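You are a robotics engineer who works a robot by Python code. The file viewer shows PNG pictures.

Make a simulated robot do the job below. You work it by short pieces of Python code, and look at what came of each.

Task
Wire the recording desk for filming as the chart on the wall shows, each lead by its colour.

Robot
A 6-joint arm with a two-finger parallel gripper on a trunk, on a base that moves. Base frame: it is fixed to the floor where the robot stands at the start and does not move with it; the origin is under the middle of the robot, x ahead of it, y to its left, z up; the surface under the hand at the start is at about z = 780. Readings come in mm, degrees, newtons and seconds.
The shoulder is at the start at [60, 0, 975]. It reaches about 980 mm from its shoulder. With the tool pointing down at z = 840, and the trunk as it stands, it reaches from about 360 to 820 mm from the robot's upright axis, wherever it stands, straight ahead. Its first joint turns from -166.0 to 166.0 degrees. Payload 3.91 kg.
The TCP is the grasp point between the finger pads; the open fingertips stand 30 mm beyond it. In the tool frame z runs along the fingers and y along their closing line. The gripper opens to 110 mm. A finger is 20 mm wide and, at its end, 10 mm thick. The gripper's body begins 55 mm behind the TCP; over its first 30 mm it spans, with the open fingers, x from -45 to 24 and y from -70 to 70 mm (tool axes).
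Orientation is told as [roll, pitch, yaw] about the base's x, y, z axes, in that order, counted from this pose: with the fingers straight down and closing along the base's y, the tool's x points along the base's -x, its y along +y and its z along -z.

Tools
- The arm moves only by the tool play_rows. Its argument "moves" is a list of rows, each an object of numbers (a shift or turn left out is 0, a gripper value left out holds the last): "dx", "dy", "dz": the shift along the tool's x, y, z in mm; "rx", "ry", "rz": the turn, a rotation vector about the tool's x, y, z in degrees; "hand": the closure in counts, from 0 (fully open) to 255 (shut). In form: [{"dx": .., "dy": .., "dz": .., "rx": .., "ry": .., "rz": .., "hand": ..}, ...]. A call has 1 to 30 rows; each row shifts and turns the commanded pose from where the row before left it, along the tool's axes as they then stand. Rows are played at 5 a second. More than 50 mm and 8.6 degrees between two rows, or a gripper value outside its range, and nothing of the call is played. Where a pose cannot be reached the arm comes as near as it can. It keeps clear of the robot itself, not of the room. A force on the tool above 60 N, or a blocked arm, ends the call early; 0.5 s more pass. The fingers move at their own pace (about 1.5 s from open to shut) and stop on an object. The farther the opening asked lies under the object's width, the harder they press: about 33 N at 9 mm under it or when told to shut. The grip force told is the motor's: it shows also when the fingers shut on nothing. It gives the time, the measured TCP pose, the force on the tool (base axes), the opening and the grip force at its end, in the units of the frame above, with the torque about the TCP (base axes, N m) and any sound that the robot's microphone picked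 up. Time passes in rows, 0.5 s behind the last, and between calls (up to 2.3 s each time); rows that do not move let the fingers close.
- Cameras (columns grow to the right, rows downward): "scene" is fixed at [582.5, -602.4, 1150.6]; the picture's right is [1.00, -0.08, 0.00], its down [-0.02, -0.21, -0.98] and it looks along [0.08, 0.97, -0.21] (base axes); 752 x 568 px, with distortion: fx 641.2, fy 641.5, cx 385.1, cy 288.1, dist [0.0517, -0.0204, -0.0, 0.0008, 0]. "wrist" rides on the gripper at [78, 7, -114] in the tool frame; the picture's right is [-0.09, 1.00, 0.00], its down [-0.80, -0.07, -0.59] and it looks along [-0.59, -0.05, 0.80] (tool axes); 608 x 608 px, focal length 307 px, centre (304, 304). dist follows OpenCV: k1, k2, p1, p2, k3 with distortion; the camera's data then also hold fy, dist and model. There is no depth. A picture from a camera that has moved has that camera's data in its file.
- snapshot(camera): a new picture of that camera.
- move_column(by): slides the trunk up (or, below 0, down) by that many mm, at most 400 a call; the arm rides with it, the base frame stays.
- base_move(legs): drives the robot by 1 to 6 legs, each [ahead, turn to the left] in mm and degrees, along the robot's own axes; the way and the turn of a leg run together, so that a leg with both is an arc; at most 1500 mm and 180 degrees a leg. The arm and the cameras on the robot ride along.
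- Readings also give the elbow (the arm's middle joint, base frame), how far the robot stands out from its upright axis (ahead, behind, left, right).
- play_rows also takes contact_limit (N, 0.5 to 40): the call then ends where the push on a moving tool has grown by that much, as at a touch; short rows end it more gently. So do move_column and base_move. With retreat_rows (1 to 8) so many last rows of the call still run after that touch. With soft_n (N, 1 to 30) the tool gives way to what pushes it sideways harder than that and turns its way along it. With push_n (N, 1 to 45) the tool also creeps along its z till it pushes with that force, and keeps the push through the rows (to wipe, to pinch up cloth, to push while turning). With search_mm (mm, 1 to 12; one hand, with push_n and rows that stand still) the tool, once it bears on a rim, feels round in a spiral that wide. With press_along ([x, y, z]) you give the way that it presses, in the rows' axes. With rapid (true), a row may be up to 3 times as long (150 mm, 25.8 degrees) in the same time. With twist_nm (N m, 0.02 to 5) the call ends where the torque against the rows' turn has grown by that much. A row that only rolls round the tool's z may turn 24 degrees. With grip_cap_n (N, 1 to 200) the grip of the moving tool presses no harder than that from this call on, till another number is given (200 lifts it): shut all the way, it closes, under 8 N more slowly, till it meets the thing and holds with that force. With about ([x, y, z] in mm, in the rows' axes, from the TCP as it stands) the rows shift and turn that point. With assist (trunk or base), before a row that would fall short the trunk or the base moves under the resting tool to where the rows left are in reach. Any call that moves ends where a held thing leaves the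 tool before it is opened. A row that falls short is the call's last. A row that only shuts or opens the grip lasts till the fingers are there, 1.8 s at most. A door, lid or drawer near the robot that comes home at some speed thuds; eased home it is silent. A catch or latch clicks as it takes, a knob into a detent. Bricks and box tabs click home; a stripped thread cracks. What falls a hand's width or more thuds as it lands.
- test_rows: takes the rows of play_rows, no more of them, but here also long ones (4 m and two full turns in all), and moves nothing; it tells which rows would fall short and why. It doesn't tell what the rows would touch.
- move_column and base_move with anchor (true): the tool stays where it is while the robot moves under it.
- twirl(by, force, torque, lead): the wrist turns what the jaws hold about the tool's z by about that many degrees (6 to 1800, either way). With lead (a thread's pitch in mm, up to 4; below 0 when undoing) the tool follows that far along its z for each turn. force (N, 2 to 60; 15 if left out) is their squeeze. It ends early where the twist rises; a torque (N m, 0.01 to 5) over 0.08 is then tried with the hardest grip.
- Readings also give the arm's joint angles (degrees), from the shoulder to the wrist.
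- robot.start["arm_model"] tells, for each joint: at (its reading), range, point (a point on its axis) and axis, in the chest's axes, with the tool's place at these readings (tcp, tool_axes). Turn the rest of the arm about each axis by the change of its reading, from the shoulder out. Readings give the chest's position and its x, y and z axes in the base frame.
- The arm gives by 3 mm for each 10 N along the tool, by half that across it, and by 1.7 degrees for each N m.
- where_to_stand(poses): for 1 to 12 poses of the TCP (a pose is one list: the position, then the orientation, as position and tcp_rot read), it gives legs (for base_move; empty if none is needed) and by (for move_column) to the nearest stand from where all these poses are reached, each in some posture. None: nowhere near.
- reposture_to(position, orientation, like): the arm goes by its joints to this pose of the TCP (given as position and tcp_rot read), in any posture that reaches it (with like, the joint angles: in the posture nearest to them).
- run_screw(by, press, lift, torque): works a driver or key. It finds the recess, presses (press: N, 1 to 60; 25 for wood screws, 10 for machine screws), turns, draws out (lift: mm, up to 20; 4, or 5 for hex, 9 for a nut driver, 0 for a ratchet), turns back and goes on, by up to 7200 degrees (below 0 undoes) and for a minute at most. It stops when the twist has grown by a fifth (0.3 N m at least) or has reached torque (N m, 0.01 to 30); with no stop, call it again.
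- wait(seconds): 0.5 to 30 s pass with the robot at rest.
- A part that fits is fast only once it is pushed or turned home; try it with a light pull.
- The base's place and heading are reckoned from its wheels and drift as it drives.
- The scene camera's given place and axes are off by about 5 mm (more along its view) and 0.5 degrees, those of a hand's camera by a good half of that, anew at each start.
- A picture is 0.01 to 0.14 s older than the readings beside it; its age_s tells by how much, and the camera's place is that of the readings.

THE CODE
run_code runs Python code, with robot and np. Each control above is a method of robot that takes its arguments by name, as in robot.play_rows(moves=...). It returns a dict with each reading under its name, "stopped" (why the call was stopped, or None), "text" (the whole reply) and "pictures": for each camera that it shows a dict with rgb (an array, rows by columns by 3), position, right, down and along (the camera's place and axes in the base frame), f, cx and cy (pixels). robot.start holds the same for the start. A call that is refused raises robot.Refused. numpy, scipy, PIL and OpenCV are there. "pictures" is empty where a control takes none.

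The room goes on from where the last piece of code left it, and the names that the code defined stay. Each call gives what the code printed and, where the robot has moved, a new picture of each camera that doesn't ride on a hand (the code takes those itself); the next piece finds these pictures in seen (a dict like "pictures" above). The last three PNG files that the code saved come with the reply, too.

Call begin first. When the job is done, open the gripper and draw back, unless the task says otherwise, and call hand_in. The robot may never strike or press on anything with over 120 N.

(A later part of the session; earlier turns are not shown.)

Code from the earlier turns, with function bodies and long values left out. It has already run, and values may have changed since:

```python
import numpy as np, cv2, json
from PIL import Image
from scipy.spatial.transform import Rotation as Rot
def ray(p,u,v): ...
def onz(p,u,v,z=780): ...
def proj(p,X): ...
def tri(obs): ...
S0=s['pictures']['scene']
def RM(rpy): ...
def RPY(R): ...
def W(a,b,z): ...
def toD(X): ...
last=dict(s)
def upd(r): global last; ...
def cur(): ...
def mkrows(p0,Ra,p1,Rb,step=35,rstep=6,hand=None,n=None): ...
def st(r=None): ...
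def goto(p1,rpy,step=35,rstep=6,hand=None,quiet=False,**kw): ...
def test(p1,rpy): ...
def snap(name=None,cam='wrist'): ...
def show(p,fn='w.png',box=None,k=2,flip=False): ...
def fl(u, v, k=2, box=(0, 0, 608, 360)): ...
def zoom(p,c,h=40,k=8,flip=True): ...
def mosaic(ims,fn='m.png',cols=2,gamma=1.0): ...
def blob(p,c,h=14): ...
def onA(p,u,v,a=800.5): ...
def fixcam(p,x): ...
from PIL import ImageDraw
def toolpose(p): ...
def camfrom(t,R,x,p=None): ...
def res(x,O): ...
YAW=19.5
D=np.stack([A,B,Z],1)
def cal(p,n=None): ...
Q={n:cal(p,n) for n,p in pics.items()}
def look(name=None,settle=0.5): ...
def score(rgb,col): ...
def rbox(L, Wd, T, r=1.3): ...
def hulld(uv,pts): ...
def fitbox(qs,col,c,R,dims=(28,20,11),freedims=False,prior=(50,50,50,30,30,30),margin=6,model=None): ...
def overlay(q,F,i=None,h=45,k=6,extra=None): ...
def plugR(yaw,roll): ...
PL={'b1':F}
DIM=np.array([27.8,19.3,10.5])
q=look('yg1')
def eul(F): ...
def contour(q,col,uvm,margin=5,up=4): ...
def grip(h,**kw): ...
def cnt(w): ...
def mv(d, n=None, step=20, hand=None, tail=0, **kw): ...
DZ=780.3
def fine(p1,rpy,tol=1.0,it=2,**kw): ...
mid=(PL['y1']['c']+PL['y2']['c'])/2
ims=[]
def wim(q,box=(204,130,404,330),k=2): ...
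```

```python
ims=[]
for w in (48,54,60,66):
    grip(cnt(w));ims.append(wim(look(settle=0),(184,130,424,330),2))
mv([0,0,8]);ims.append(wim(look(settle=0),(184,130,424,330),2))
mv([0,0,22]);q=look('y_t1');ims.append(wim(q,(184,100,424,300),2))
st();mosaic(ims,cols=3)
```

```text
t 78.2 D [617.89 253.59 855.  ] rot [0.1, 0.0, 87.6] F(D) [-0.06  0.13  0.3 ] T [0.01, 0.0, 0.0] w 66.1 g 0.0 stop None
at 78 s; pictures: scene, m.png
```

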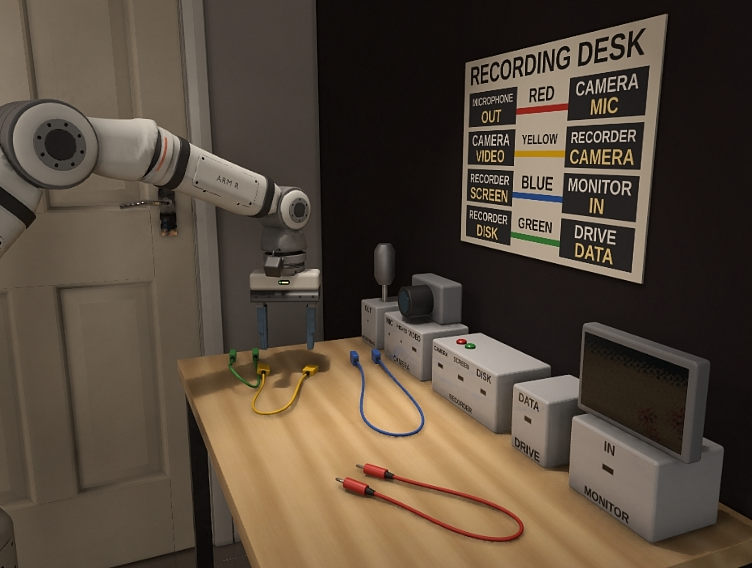

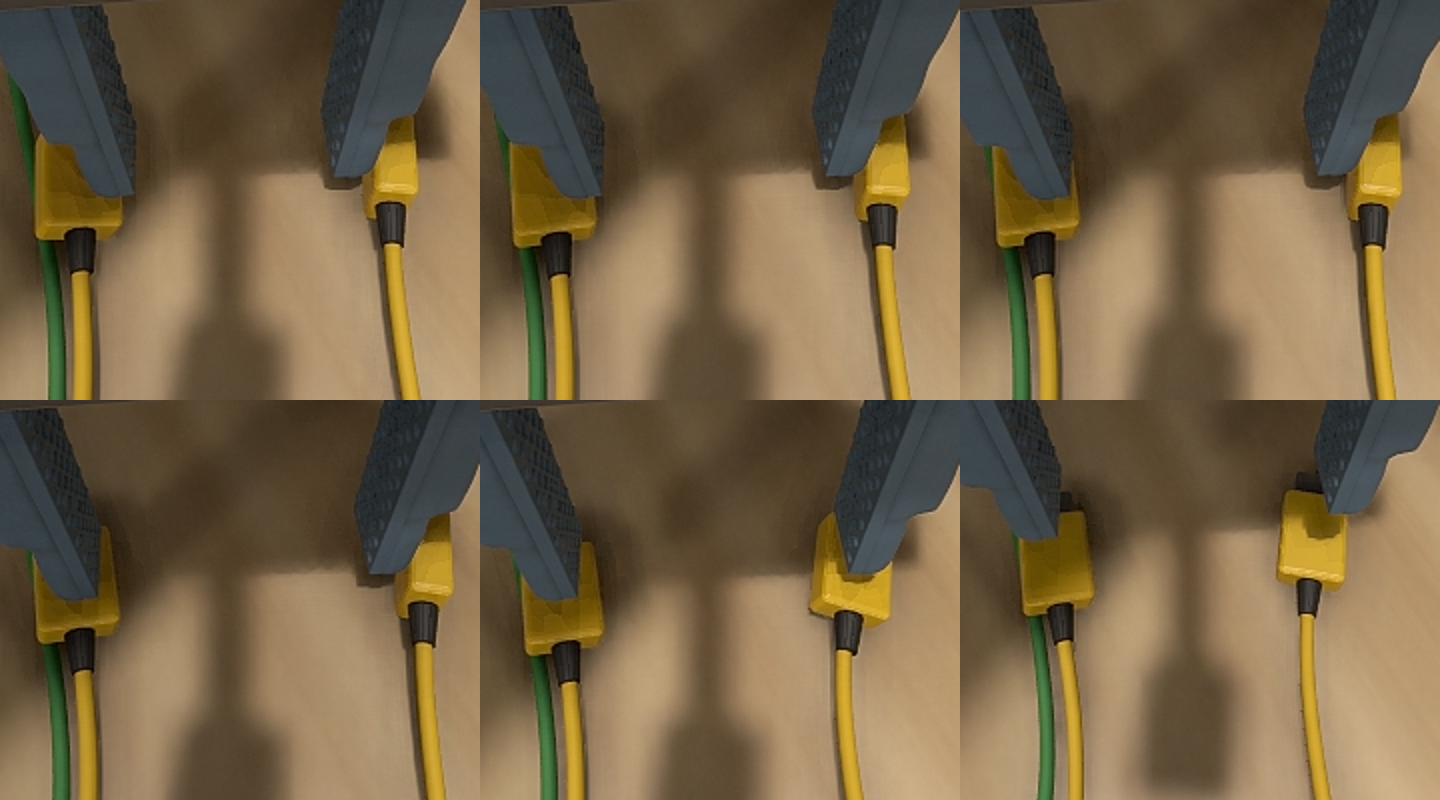

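```python
grip(0)
goto(W(620,275,860),[0,-25,87.5],quiet=True);look('y_t2')
goto(W(645,245,860),[0,-15,40],quiet=True);look('y_t3')
ims=[]
ns=['y_t1','y_t2','y_t3']
for n,dx,ro in [('y1',-17,-20),('y2',15,20)]:
    best=None
    for ro in (-40,0,40):
        F=fitbox([Q[m] for m in ns],'yellow',PL[n]['c']+[dx,0,-3],plugR(88,ro),DIM,margin=9)
        if best is None or F['err']<best['err']: best=F
    F=best;PL[n+'b']=F
    print(n,toD(F['c']),eul(F),F['err'])
    ims+=[overlay(Q[m],F,i,45,4) for i,m in enumerate(ns)]
mosaic(ims,cols=3)
mosaic([wim(Q[m],(0,0,608,340),1.5) for m in ns[1:]],'w.png',cols=1)
```

```text
y1 [579.36 270.96 785.49] [98.73 -8.09 10.88] 1.8326440503049355
y2 [654.94 241.57 783.85] [72.48 -0.67 -4.28] 0.6480647941056645
at 84 s; pictures: scene, m.png, w.png
```

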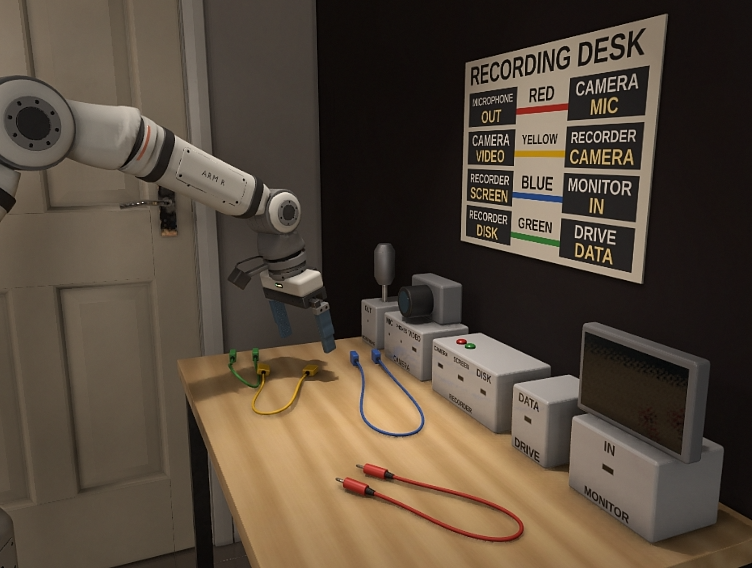

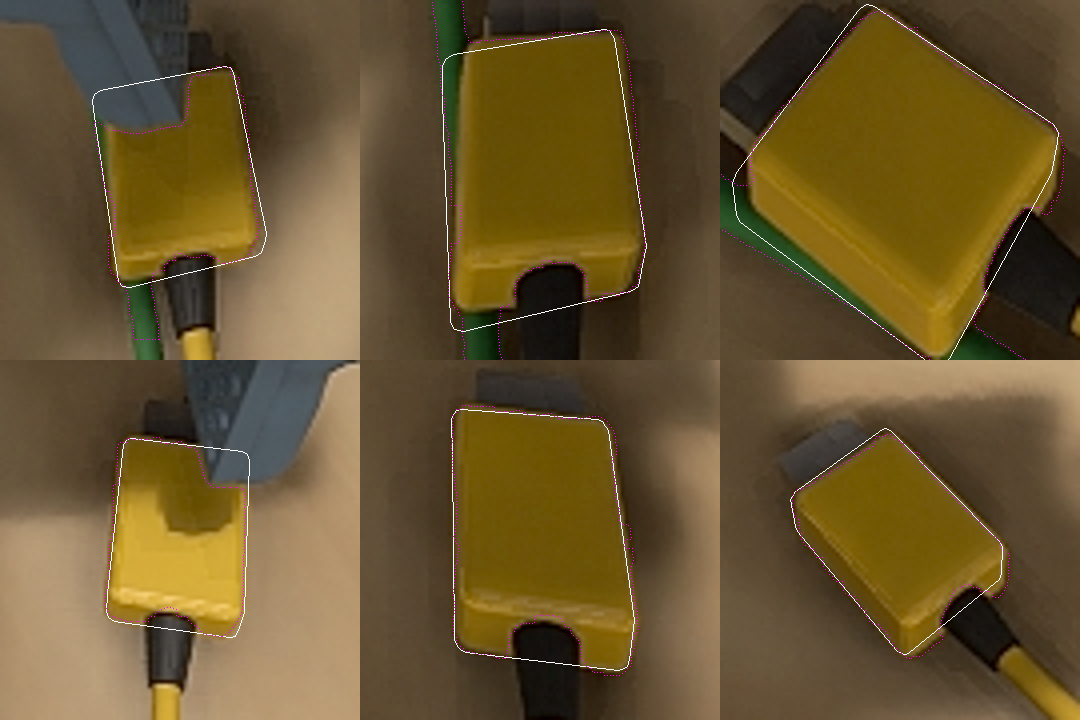

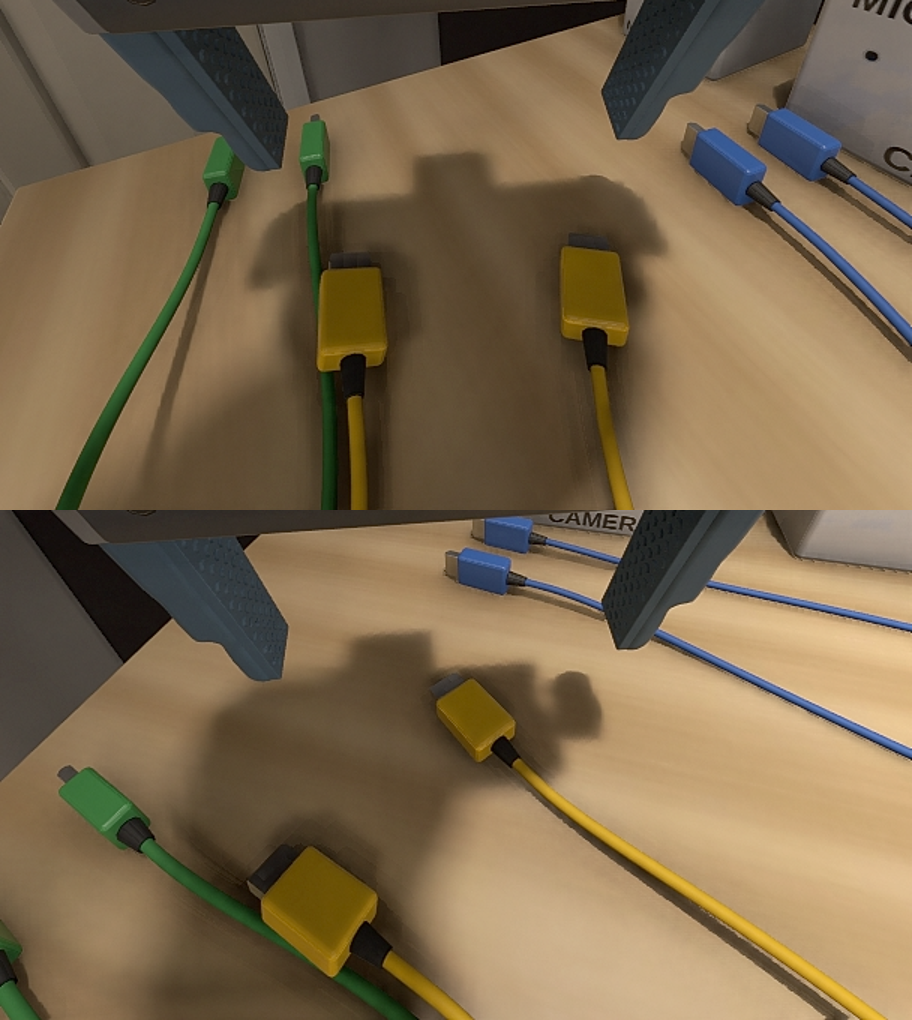

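```python
goto(W(620,100,950),[0,0,80],quiet=True);look('ov1')
goto(W(610,-110,860),[0,-10,100],quiet=True);look('r1')
goto(W(590,-120,850),[0,-10,140]);look('r2');print(last['joint angles'])
mosaic([wim(Q[m],(0,0,608,340),1.5) for m in ['ov1','r1','r2']],'w.png',cols=1)
```

```text
t 90.5 D [ 589.31 -118.3   849.  ] rot [-0.1, -10.3, 140.0] F(D) [ 0.89  0.11 -0.2 ] T [0.02, -0.01, 0.0] w 110.1 g 0.1 stop None 
[-6.2, 28.1, 0.0, 89.7, 8.1, 69.5, -136.9]
at 91 s; pictures: scene, w.png
```

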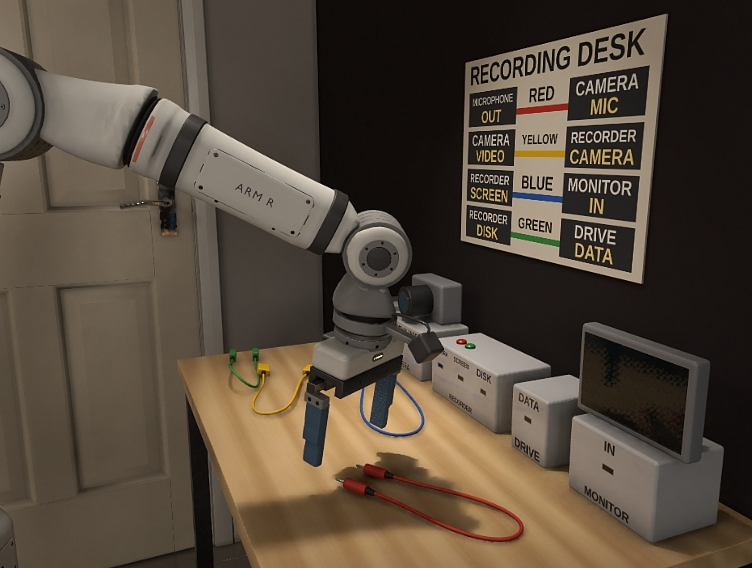

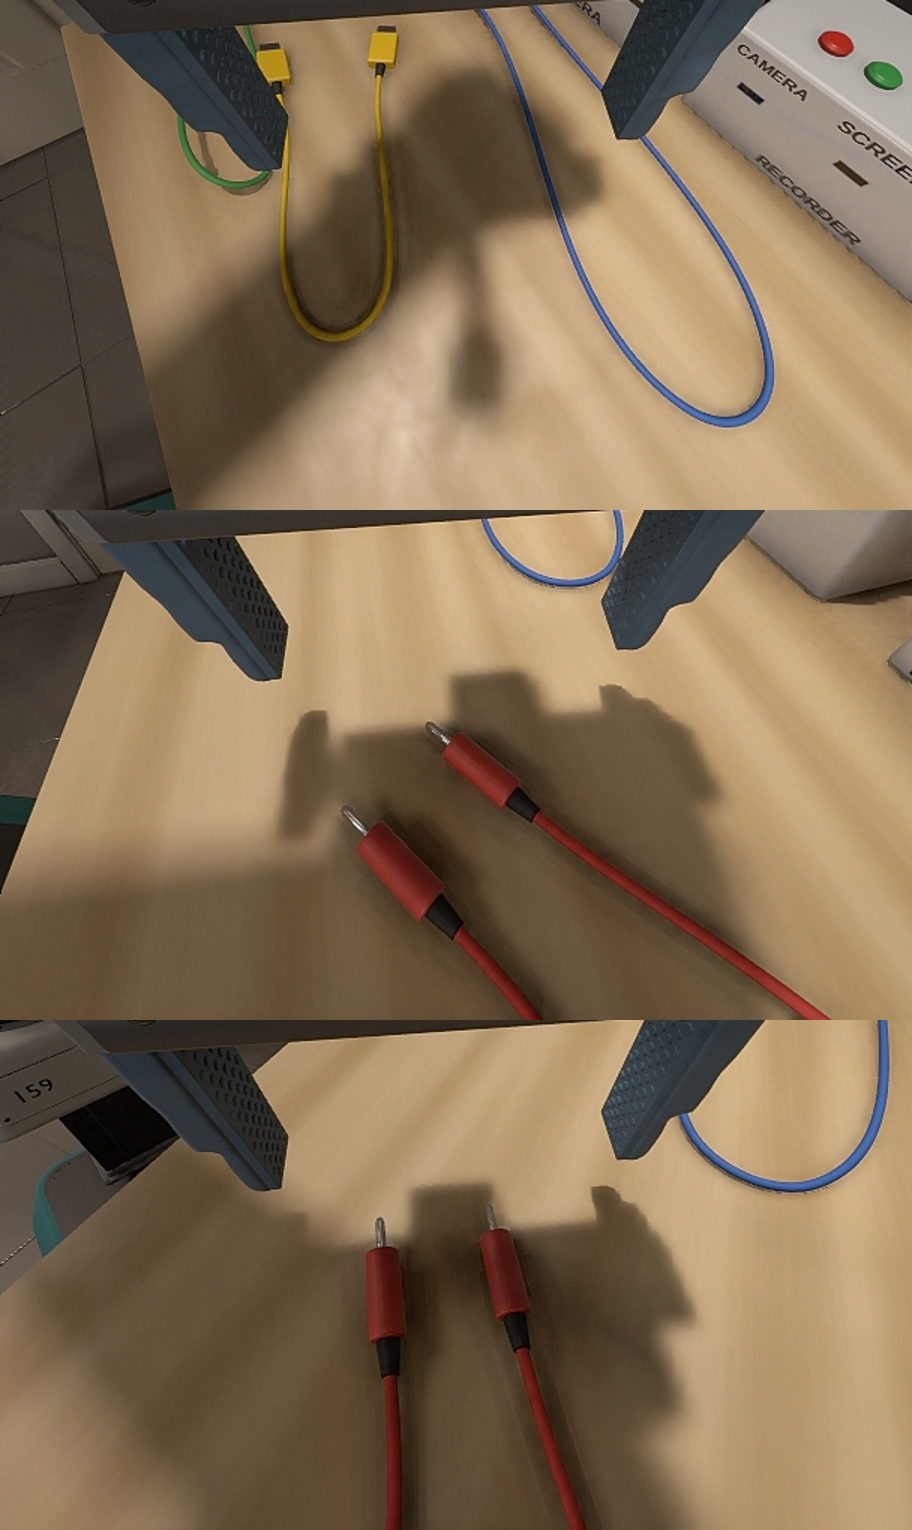

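```python
def cyl(L,d1,d2):
    a=np.radians(np.arange(0,360,12));r=d1/2
    return np.concatenate([np.stack([np.full_like(a,x),rr*np.cos(a),rr*np.sin(a)],1) for x,rr in[(-L/2,r-0.7),(-L/2+0.7,r),(L/2-0.7,r),(L/2,r-0.7)]])
ims=[]
for n,uv in [('r1',(505,1272-1020)),('r2',(385,1295-1020))]:
    c0=onz(Q['r2'],*fl(*uv,1.5,(0,0,608,340)),786)
    F=fitbox([Q['r1'],Q['r2']],'red',c0,plugR(140,0),(28,12,12),freedims=True,model=cyl);PL[n]=F
    print(n,toD(F['c']),eul(F),F['err'],F['dims']);ims+=[overlay(Q[m],F,i,45,4) for i,m in enumerate(['r1','r2'])]
mosaic(ims,cols=4)
def ortho(q,z=783,k=1.6,fn='o.png'):
    # b to the left, a upward
    bs=np.arange(430,-410,-1/k);as_=np.arange(830,420,-1/k)
    bb,aa=np.meshgrid(bs,as_);X=np.stack([aa,bb,np.full_like(aa,z)],-1).reshape(-1,3)@D.T
    uv=proj(q,X).reshape(aa.shape+(2,)).astype(np.float32)
    im=Image.fromarray(cv2.remap(q['rgb'],uv[...,0],uv[...,1],cv2.INTER_CUBIC));d=ImageDraw.Draw(im)
    for b in range(-400,401,100): d.line([((430-b)*k,0),((430-b)*k,im.height)],fill=(120,120,120));d.text(((430-b)*k+2,im.height-12),str(b),fill='white')
    for a in range(500,801,100): d.line([(0,(830-a)*k),(im.width,(830-a)*k)],fill=(120,120,120));d.text((2,(830-a)*k),str(a),fill='white')
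    if fn: im.save(fn)
    return im
ortho(S0)
```

```text
r1 [ 615.32 -133.33  791.18] [145.06  -3.13  13.2 ] 0.21590629124278848 [26.96 11.58 12.  ]
r2 [ 582.43 -155.52  789.63] [144.48  -1.02   1.56] 0.37540551480462625 [27.37 12.31 12.  ]
at 91 s; pictures: m.png, o.png
```

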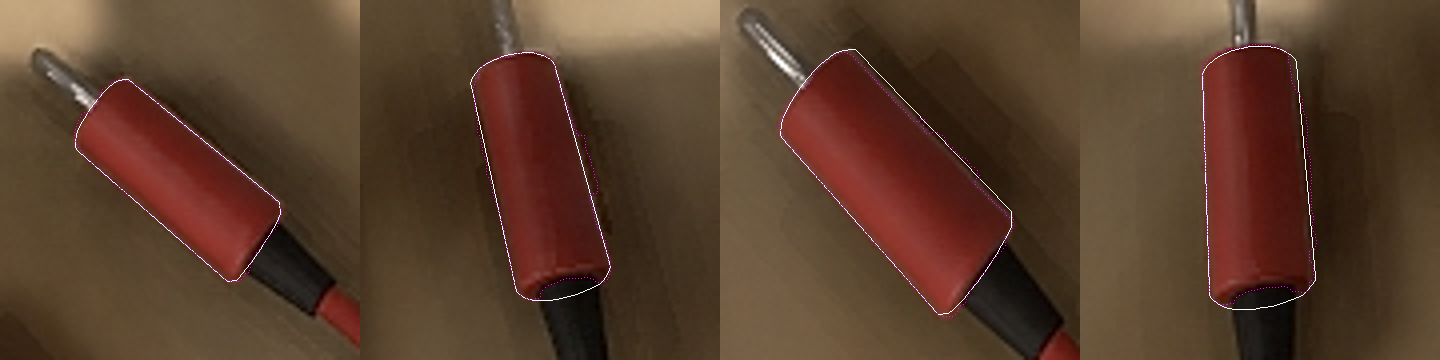

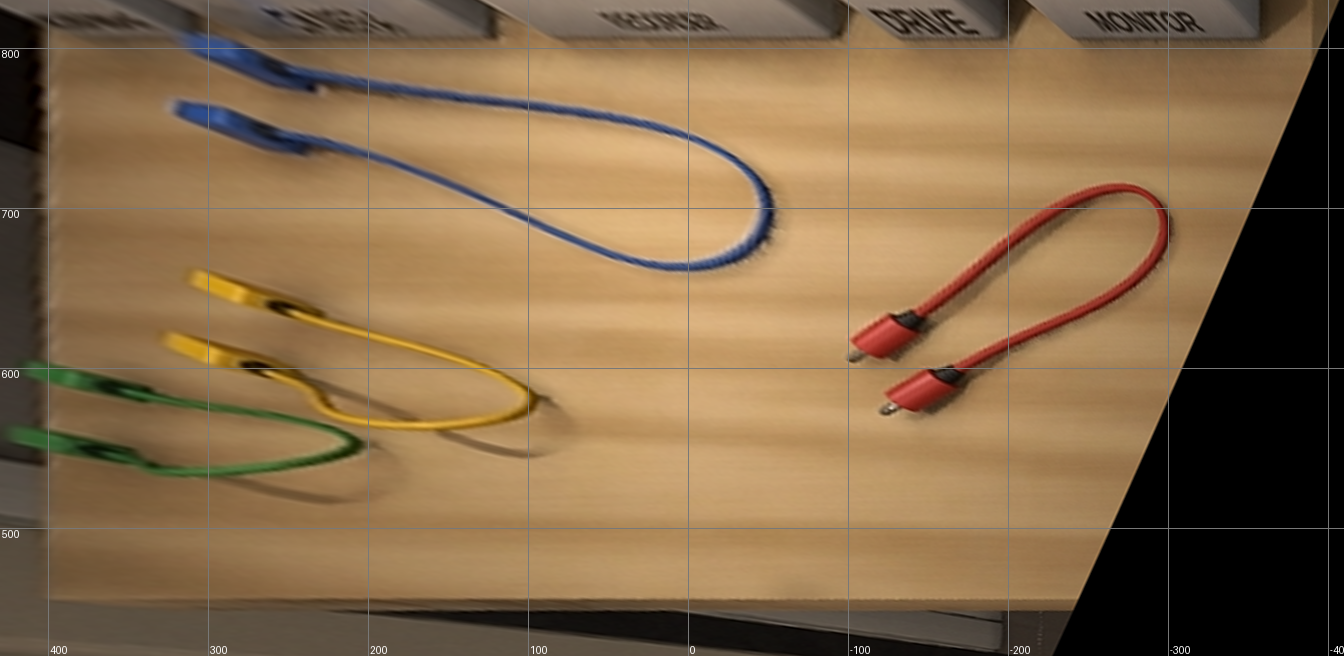

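```python
RDIM=np.array([28,12.6,12.6])
def fitflat(qs,col,c0,yaw,roll=0,z=None):
    red=col=='red'
    c0=np.array(c0,float);c0[2]=z or (DZ+6.3 if red else (DZ+5.3 if roll==0 else DZ+9.7))
    return fitbox(qs,col,c0,plugR(yaw,roll),RDIM if red else DIM,prior=(50,50,0.2,0.01 if red else 1,1,30),model=cyl if red else None,margin=8)
for n in('r1','r2'):
    PL[n]=fitflat([Q['r1'],Q['r2']],'red',PL[n]['c'],144);print(toD(PL[n]['c']),eul(PL[n]),PL[n]['err'])
c=PL['r2']['c'];y=eul(PL['r2'])[0]
grip(cnt(30))
fine([c[0],c[1],835],[0,0,y])
fine([c[0],c[1],DZ+32],[0,0,y])
q=look()
grip(255,grip_cap_n=15);st()
mv([0,0,8]);q2=look();mosaic([wim(q),wim(q2)])
```

```text
[ 615.3  -132.84  790.17] [143.58   2.65  -0.01] 0.29520293922382734
[ 582.18 -155.45  789.06] [144.67  -0.95  -0.01] 0.4406845215229253
t 94.3 D [ 583.03 -154.91  834.4 ] rot [0.1, 0.0, 144.3] F(D) [ 0.57  0.12 -0.1 ] T [-0.01, -0.01, -0.01] w 29.5 g 0.1 stop None 
t 96.3 D [ 582.97 -156.58  812.3 ] rot [0.2, -0.3, 144.9] F(D) [ 0.12 -0.26  0.2 ] T [0.0, 0.0, 0.05] w 29.5 g 0.0 stop None 
t 98.4 D [ 582.73 -156.07  812.7 ] rot [-0.3, -0.1, 144.9] F(D) [-0.22 -0.03  1.  ] T [0.0, -0.02, -0.02] w 10.9 g 13.3 stop None
at 100 s; pictures: scene, m.png
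```

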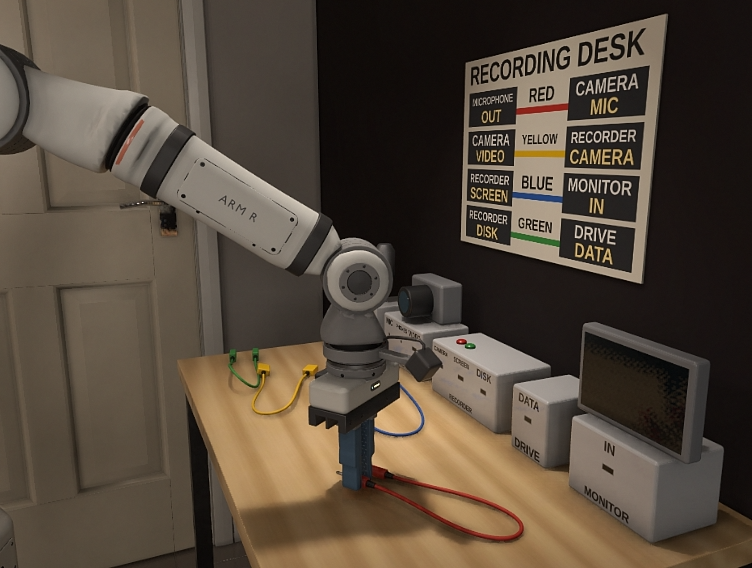

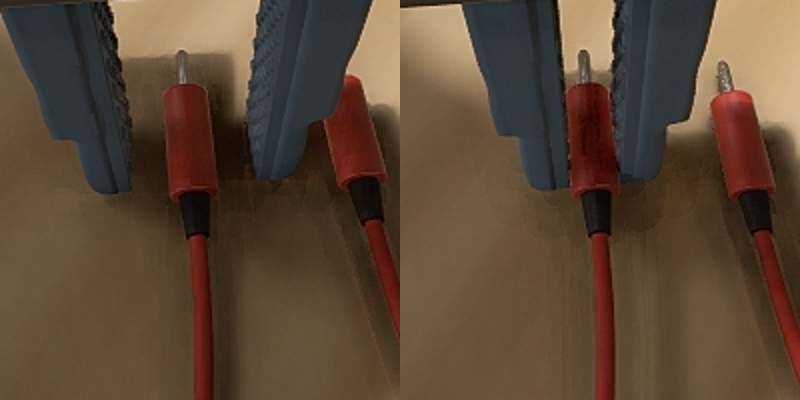

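```python
goto(W(510,-60,820),[0,0,125],step=15,quiet=True)
goto(W(492,90,820),[0,0,109.5],step=15)
goto(W(492,92,DZ+32.5),[0,0,109.5],step=10)
q=look();show(q,box=(0,0,608,340),k=1.5,flip=True)
ortho(snap(cam='scene'))
```

```text
t 104.1 D [491.46  89.8  819.8 ] rot [-0.1, 0.0, 109.9] F(D) [ 0.03  0.09 -0.7 ] T [-0.02, 0.0, 0.02] w 10.9 g 13.9 stop None 
t 104.8 D [491.44  93.62 813.5 ] rot [0.3, -0.2, 109.5] F(D) [-0.45 -0.37  0.1 ] T [0.01, 0.01, -0.04] w 10.9 g 13.3 stop None
at 105 s; pictures: scene, w.png, o.png
```

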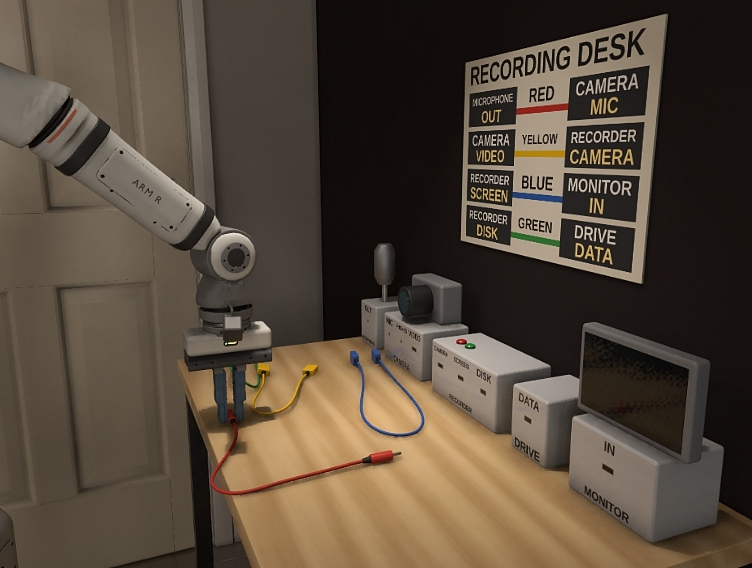

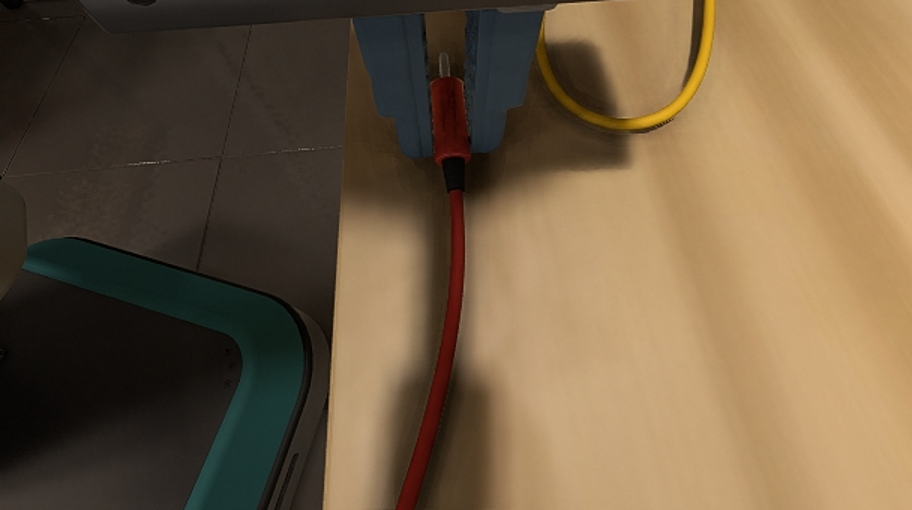

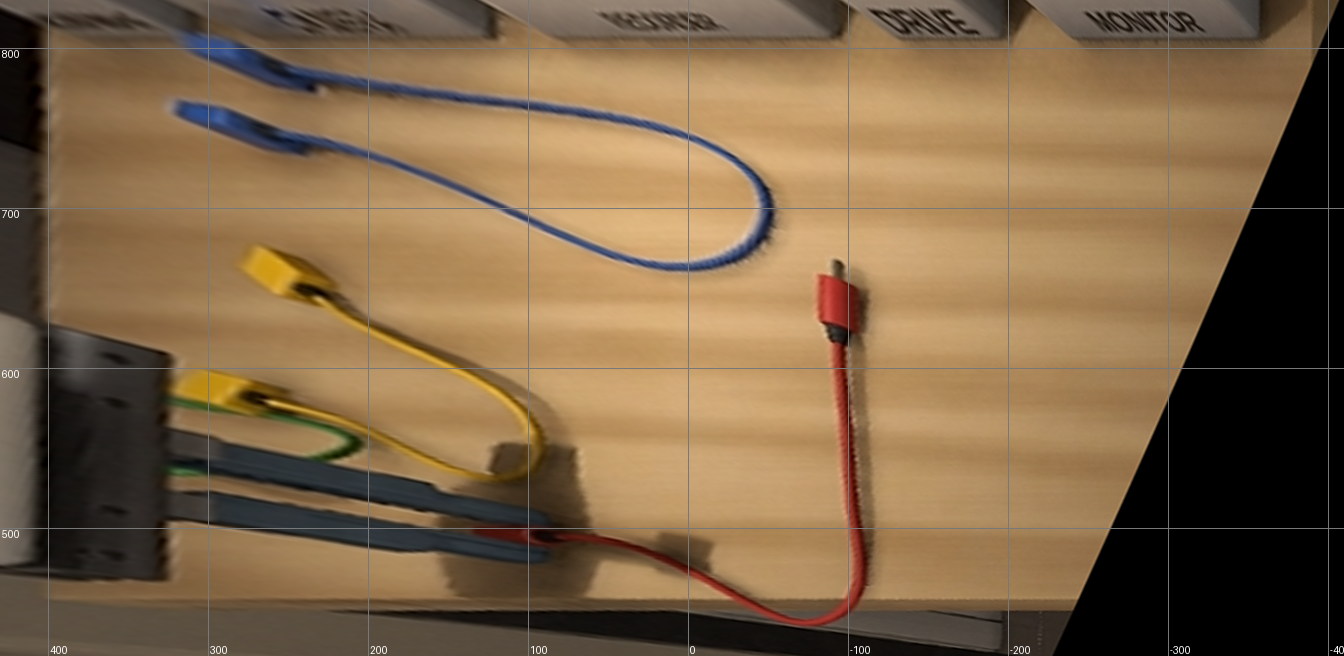

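```python
goto(W(500,70,835),[0,0,128],step=10)
goto(W(505,50,DZ+32.5),[0,0,128],step=10)
ortho(snap(cam='scene'))
```

```text
t 106.4 D [501.53  70.   834.8 ] rot [-0.4, 0.2, 127.6] F(D) [-0.39 -0.5   0.1 ] T [-0.02, -0.01, 0.02] w 10.9 g 13.6 stop None 
t 107.6 D [504.15  49.23 813.5 ] rot [0.3, -0.1, 128.1] F(D) [-0.19 -0.25 -0.4 ] T [-0.02, -0.02, 0.01] w 10.9 g 13.6 stop None
at 108 s; pictures: scene, o.png
```

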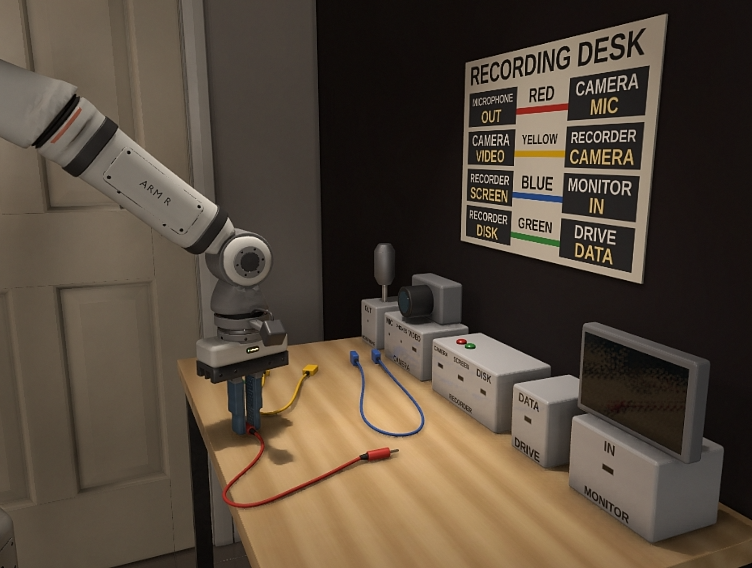

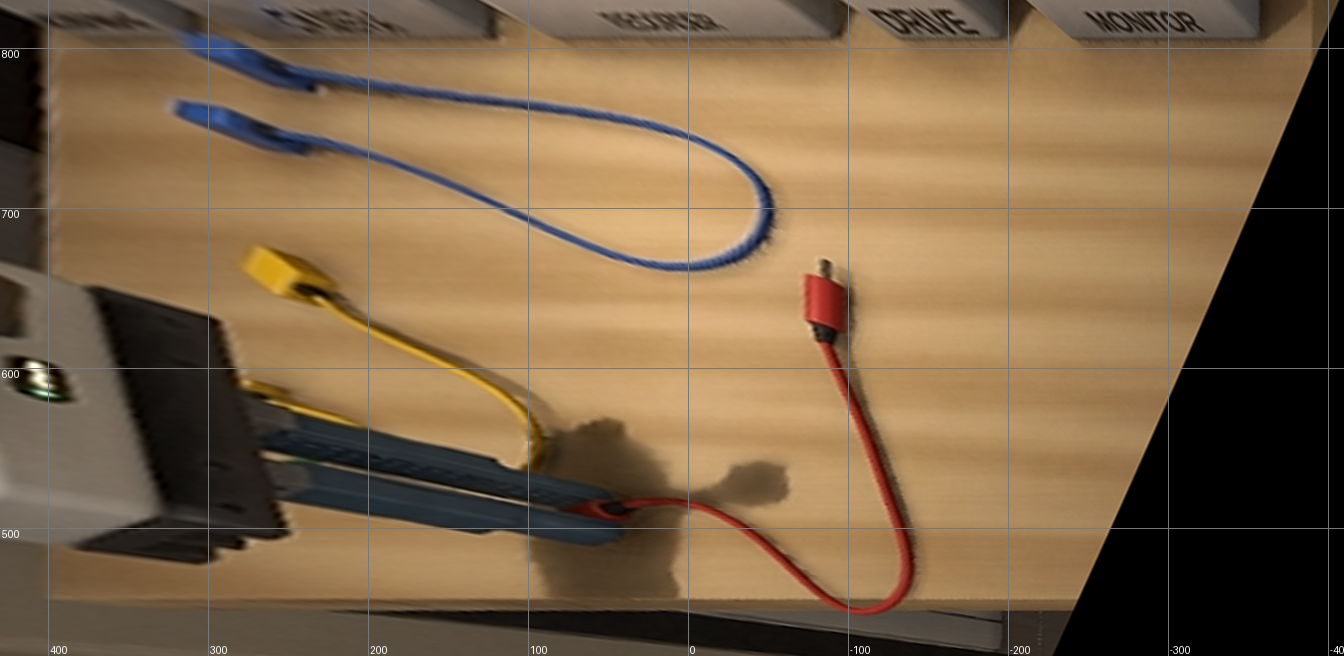

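```python
goto(W(503,60,DZ+32.3),[0,0,105],step=10)
grip(cnt(32));mv([0,0,45])
goto(W(645,-85,850),[0,0,20],quiet=True);q=look('r1a')
F=fitflat([q],'red',W(637,-93,786),20);print(toD(F['c']),eul(F),F['err'])
mosaic([overlay(q,F,0),wim(q,(104,60,504,330),2)])
```

```text
t 111.4 D [503.58  60.79 813.3 ] rot [0.2, 0.1, 105.0] F(D) [ 0.37 -0.77  0.6 ] T [-0.03, 0.02, 0.02] w 10.9 g 13.7 stop None 
[637.52 -80.58 786.59] [ 17.83 -11.07   0.21] 0.166038203151345
at 117 s; pictures: scene, m.png
```

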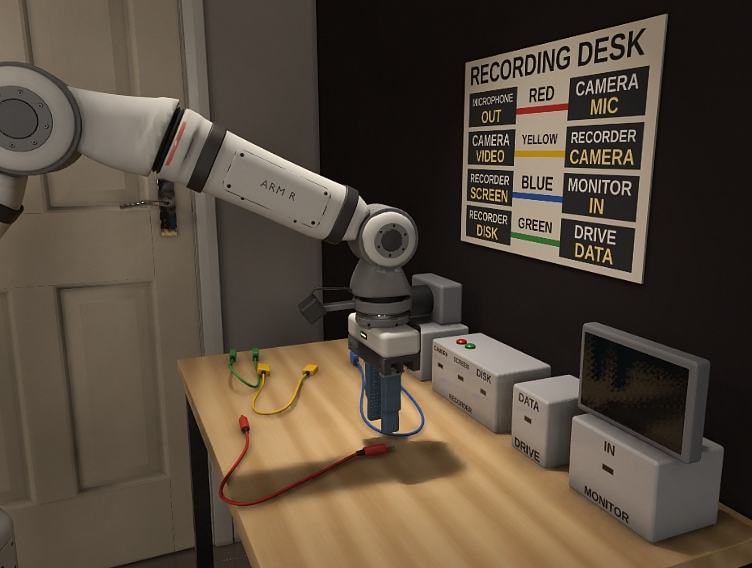

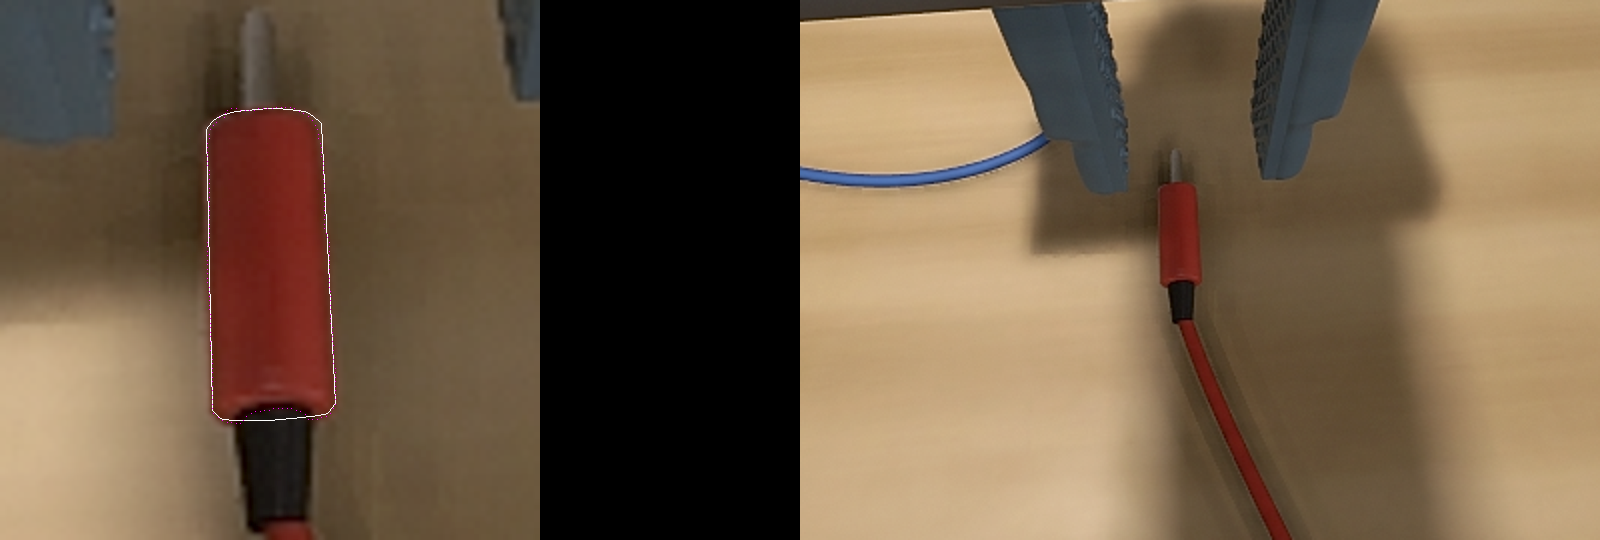

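```python
grip(0)
goto(W(640,-60,845),[0,-25,100],quiet=True);look('r1b')
goto(W(640,-100,845),[0,-20,-55],quiet=True);look('r1c')
ns=['r1a','r1b','r1c']
F=fitbox([Q[m] for m in ns],'red',F['c'],plugR(18,0),RDIM,freedims=True,model=cyl);print(toD(F['c']),eul(F),F['err'],F['dims'])
ax=F['R'][:,0]
def pin(F,L0,L1,d=3.5): return (cyl(L1-L0,d,d)+[(L0+L1)/2,0,0])@F['R'].T+F['c']
mosaic([overlay(Q[m],F,i,60,4,extra=[pin(F,F['dims'][0]/2,F['dims'][0]/2+12)]) for i,m in enumerate(ns)],cols=3)
```

```text
[635.78 -81.13 788.29] [18.56  0.24  4.51] 0.5183374042014179 [28.75 11.81 12.6 ]
at 128 s; pictures: scene, m.png
```

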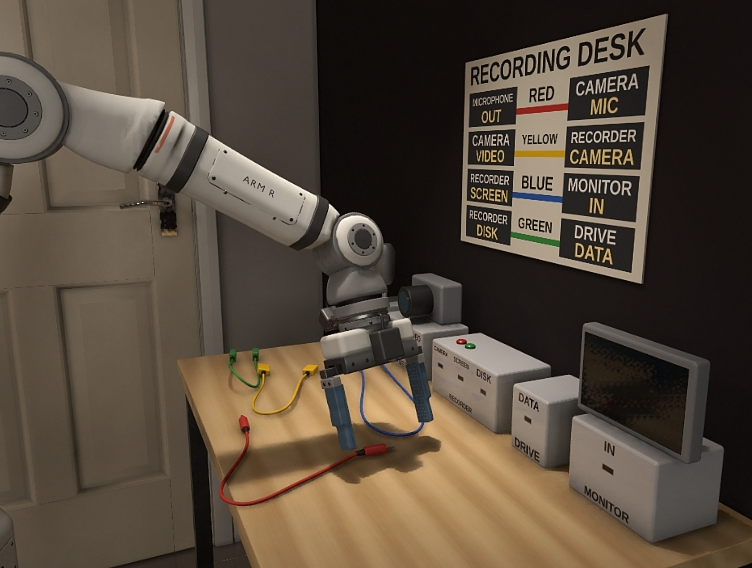

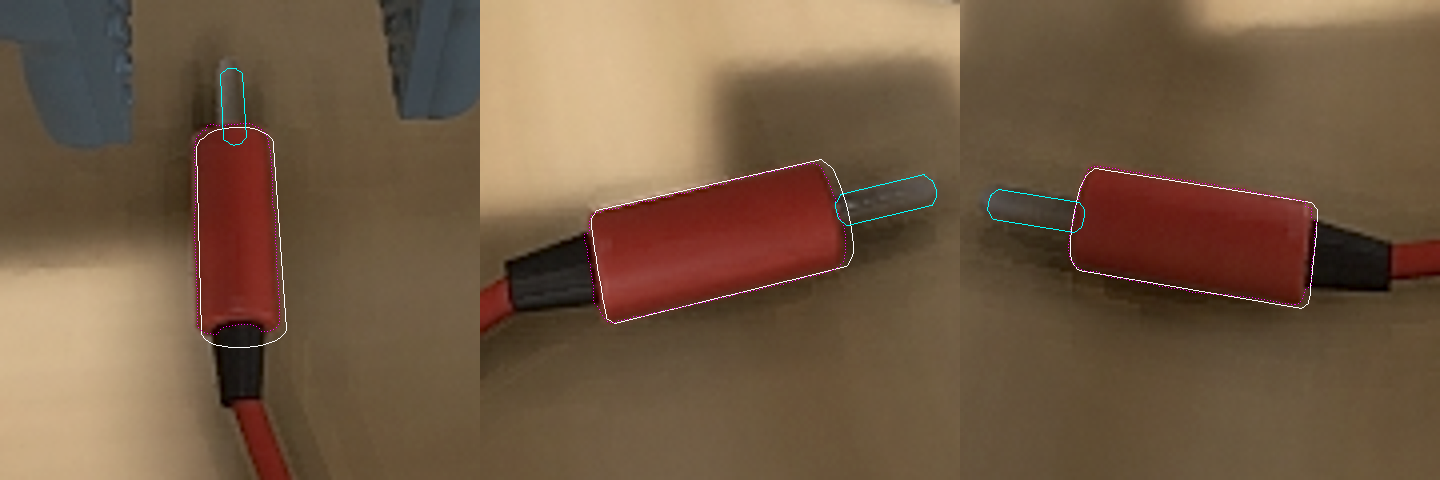

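```python
RDIM=np.array([28.5,12,12])
c=F['c'];y=eul(F)[0]
goto([c[0],c[1],845],[0,0,y],hand=cnt(34),quiet=True)
fine([c[0],c[1],DZ+32],[0,0,y])
grip(255);st();mv([0,0,8])
goto(W(600,0,820),[0,0,70],step=12,rstep=4,quiet=True)
goto(W(552,40,820),[0,0,100],step=12,rstep=4,quiet=True)
goto(W(552,42,DZ+32.3),[0,0,100],step=10)
ortho(snap(cam='scene'))
```

```text
t 133.4 D [636.56 -81.35 812.9 ] rot [0.3, -0.1, 19.0] F(D) [-0.06  0.13  0.3 ] T [0.0, 0.02, 0.0] w 34.1 g 0.1 stop None 
t 135.1 D [636.54 -82.3  811.5 ] rot [0.3, -0.1, 19.0] F(D) [-0.04 -0.41  0.8 ] T [0.01, -0.01, -0.02] w 10.9 g 13.5 stop None 
t 142.1 D [549.4   41.59 811.5 ] rot [-0.1, 0.3, 100.1] F(D) [0.03 0.09 0.4 ] T [-0.03, 0.01, 0.01] w 0.1 g 21.9 stop None
at 142 s; pictures: scene, o.png
```

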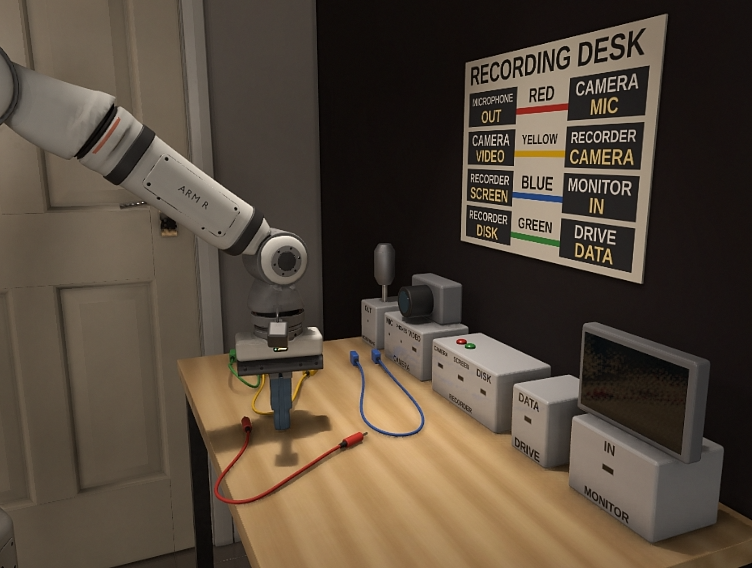

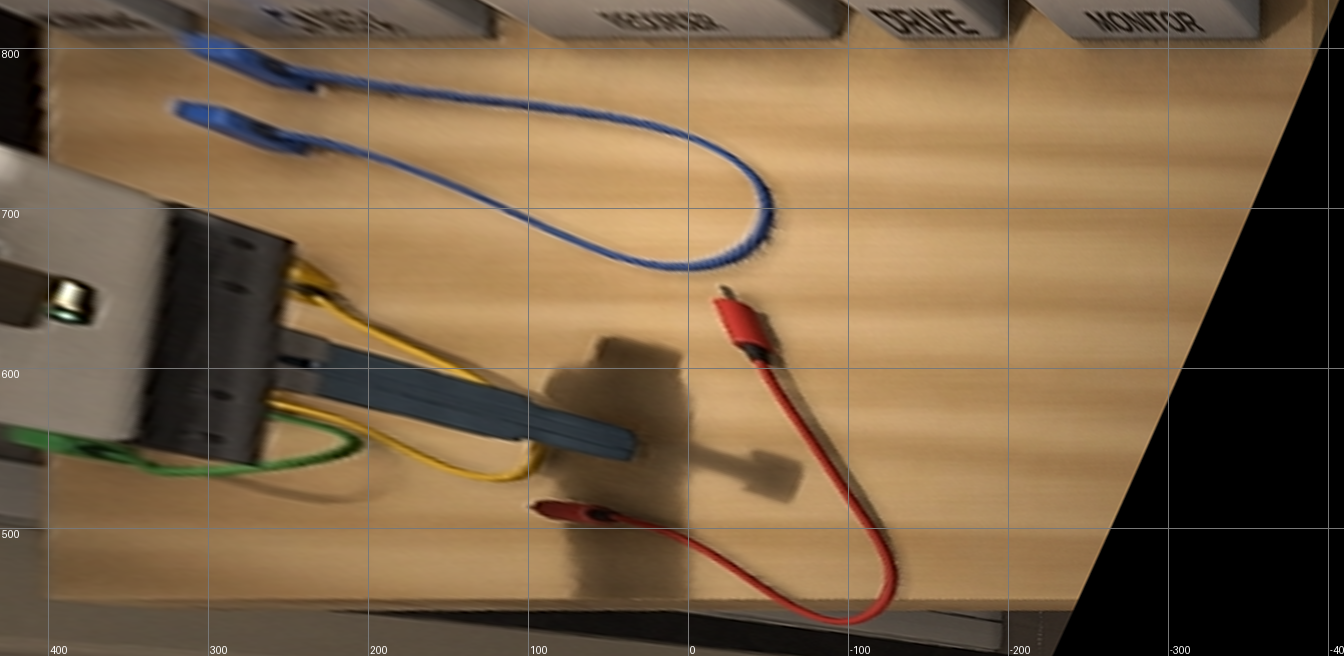

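```python
_goto=goto
def goto(p1,rpy,quiet=False,**kw):
    r=_goto(p1,rpy,quiet=quiet,**kw)
    if quiet and r['stopped']: st()
    return r
mv([0,0,40]);grip(cnt(34),grip_cap_n=200)
goto(W(628,-28,845),[0,0,50],quiet=True);q=look()
F=fitflat([q],'red',W(625,-30,786),50,z=787.5);print(toD(F['c']),eul(F),F['err'])
c=F['c'];y=eul(F)[0]
fine([c[0],c[1],DZ+34],[0,0,y])
mv([0,0,-6],n=8,contact_limit=3);st()
mv([0,0,0.6]);ims=[wim(look(),(244,190,364,310),3)]
grip(255);st();ims.append(wim(look(),(244,190,364,310),3))
mv([0,0,10]);ims.append(wim(look(),(244,190,364,310),3))
upd(robot.wait(seconds=3));ims.append(wim(look(),(244,190,364,310),3));st()
mosaic(ims,cols=4)
```

```text
[623.61 -41.9  783.84] [ 44.7  -14.91   0.69] 0.21332052111935695
t 148.6 D [623.02 -41.98 812.5 ] rot [0.2, 0.2, 44.9] F(D) [ 0.37 -0.45 -0.5 ] T [-0.01, -0.01, -0.01] w 34.1 g 0.0 stop None 
t 150.7 D [622.52 -43.39 810.  ] rot [0.1, 0.1, 44.9] F(D) [-0.28  0.1   2.3 ] T [-0.02, -0.01, 0.01] w 33.9 g 0.0 stop stopped in row 8: the force on the tool changed by as much as was asked; the commanded pose now lies on the row's line, as far along as the tool got 
t 152.8 D [623.32 -41.13 810.3 ] rot [0.2, 0.2, 44.9] F(D) [-0.2   0.92 -0.6 ] T [0.0, 0.0, 0.01] w 10.7 g 32.9 stop None 
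t 157.9 D [621.8  -41.54 819.7 ] rot [0.2, 0.2, 44.9] F(D) [-0.4   0.67 -0.1 ] T [0.0, -0.04, 0.02] w 10.7 g 33.4 stop None
at 158 s; pictures: scene, m.png
```

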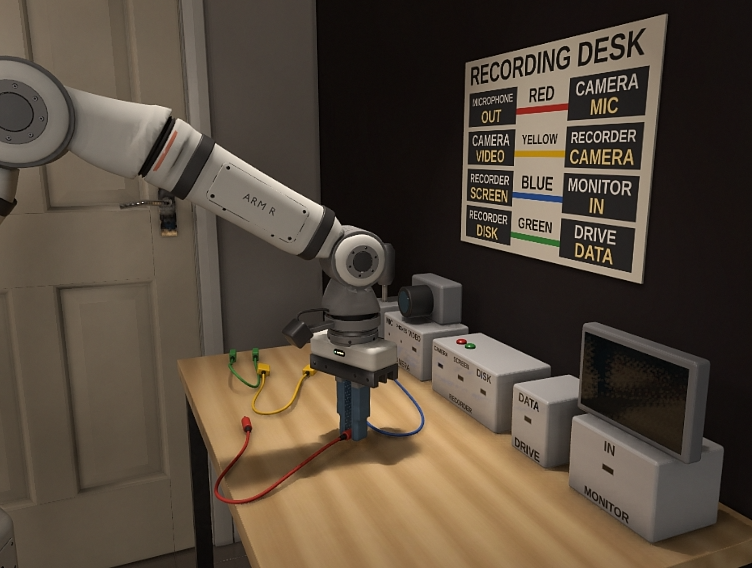

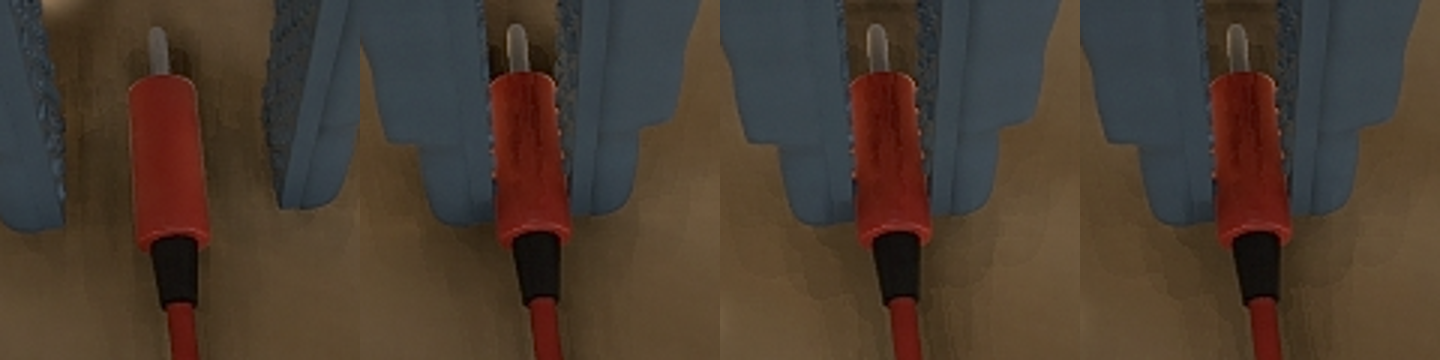

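```python
ims=[]
for X,y in [((610,-10,820),55),((595,15,820),65),((580,38,820),75),((568,55,820),85)]:
    goto(W(*X),[0,0,y],step=10,rstep=3);ims.append(wim(look(settle=0),(244,190,364,310),3))
mosaic(ims,cols=4);ortho(snap(cam='scene'))
```

```text
t 159.1 D [610.74 -10.15 821.6 ] rot [-0.1, -0.2, 55.0] F(D) [-0.01 -0.32 -0.6 ] T [-0.03, -0.01, 0.04] w 10.7 g 32.8 stop None 
t 160.3 D [595.62  13.66 819.5 ] rot [-0.2, 0.0, 65.1] F(D) [-0.92  0.11  0.4 ] T [0.0, 0.01, -0.01] w 10.7 g 32.8 stop None 
t 161.6 D [579.99  38.72 819.8 ] rot [0.1, 0.2, 74.8] F(D) [-0.13 -0.38 -0.6 ] T [-0.06, 0.01, 0.02] w 10.7 g 32.6 stop None 
t 162.9 D [568.33  54.3  819.4 ] rot [0.2, 0.0, 85.0] F(D) [ 0.44  0.06 -0.2 ] T [0.02, 0.05, -0.04] w 10.7 g 33.1 stop None
at 163 s; pictures: scene, m.png, o.png
```

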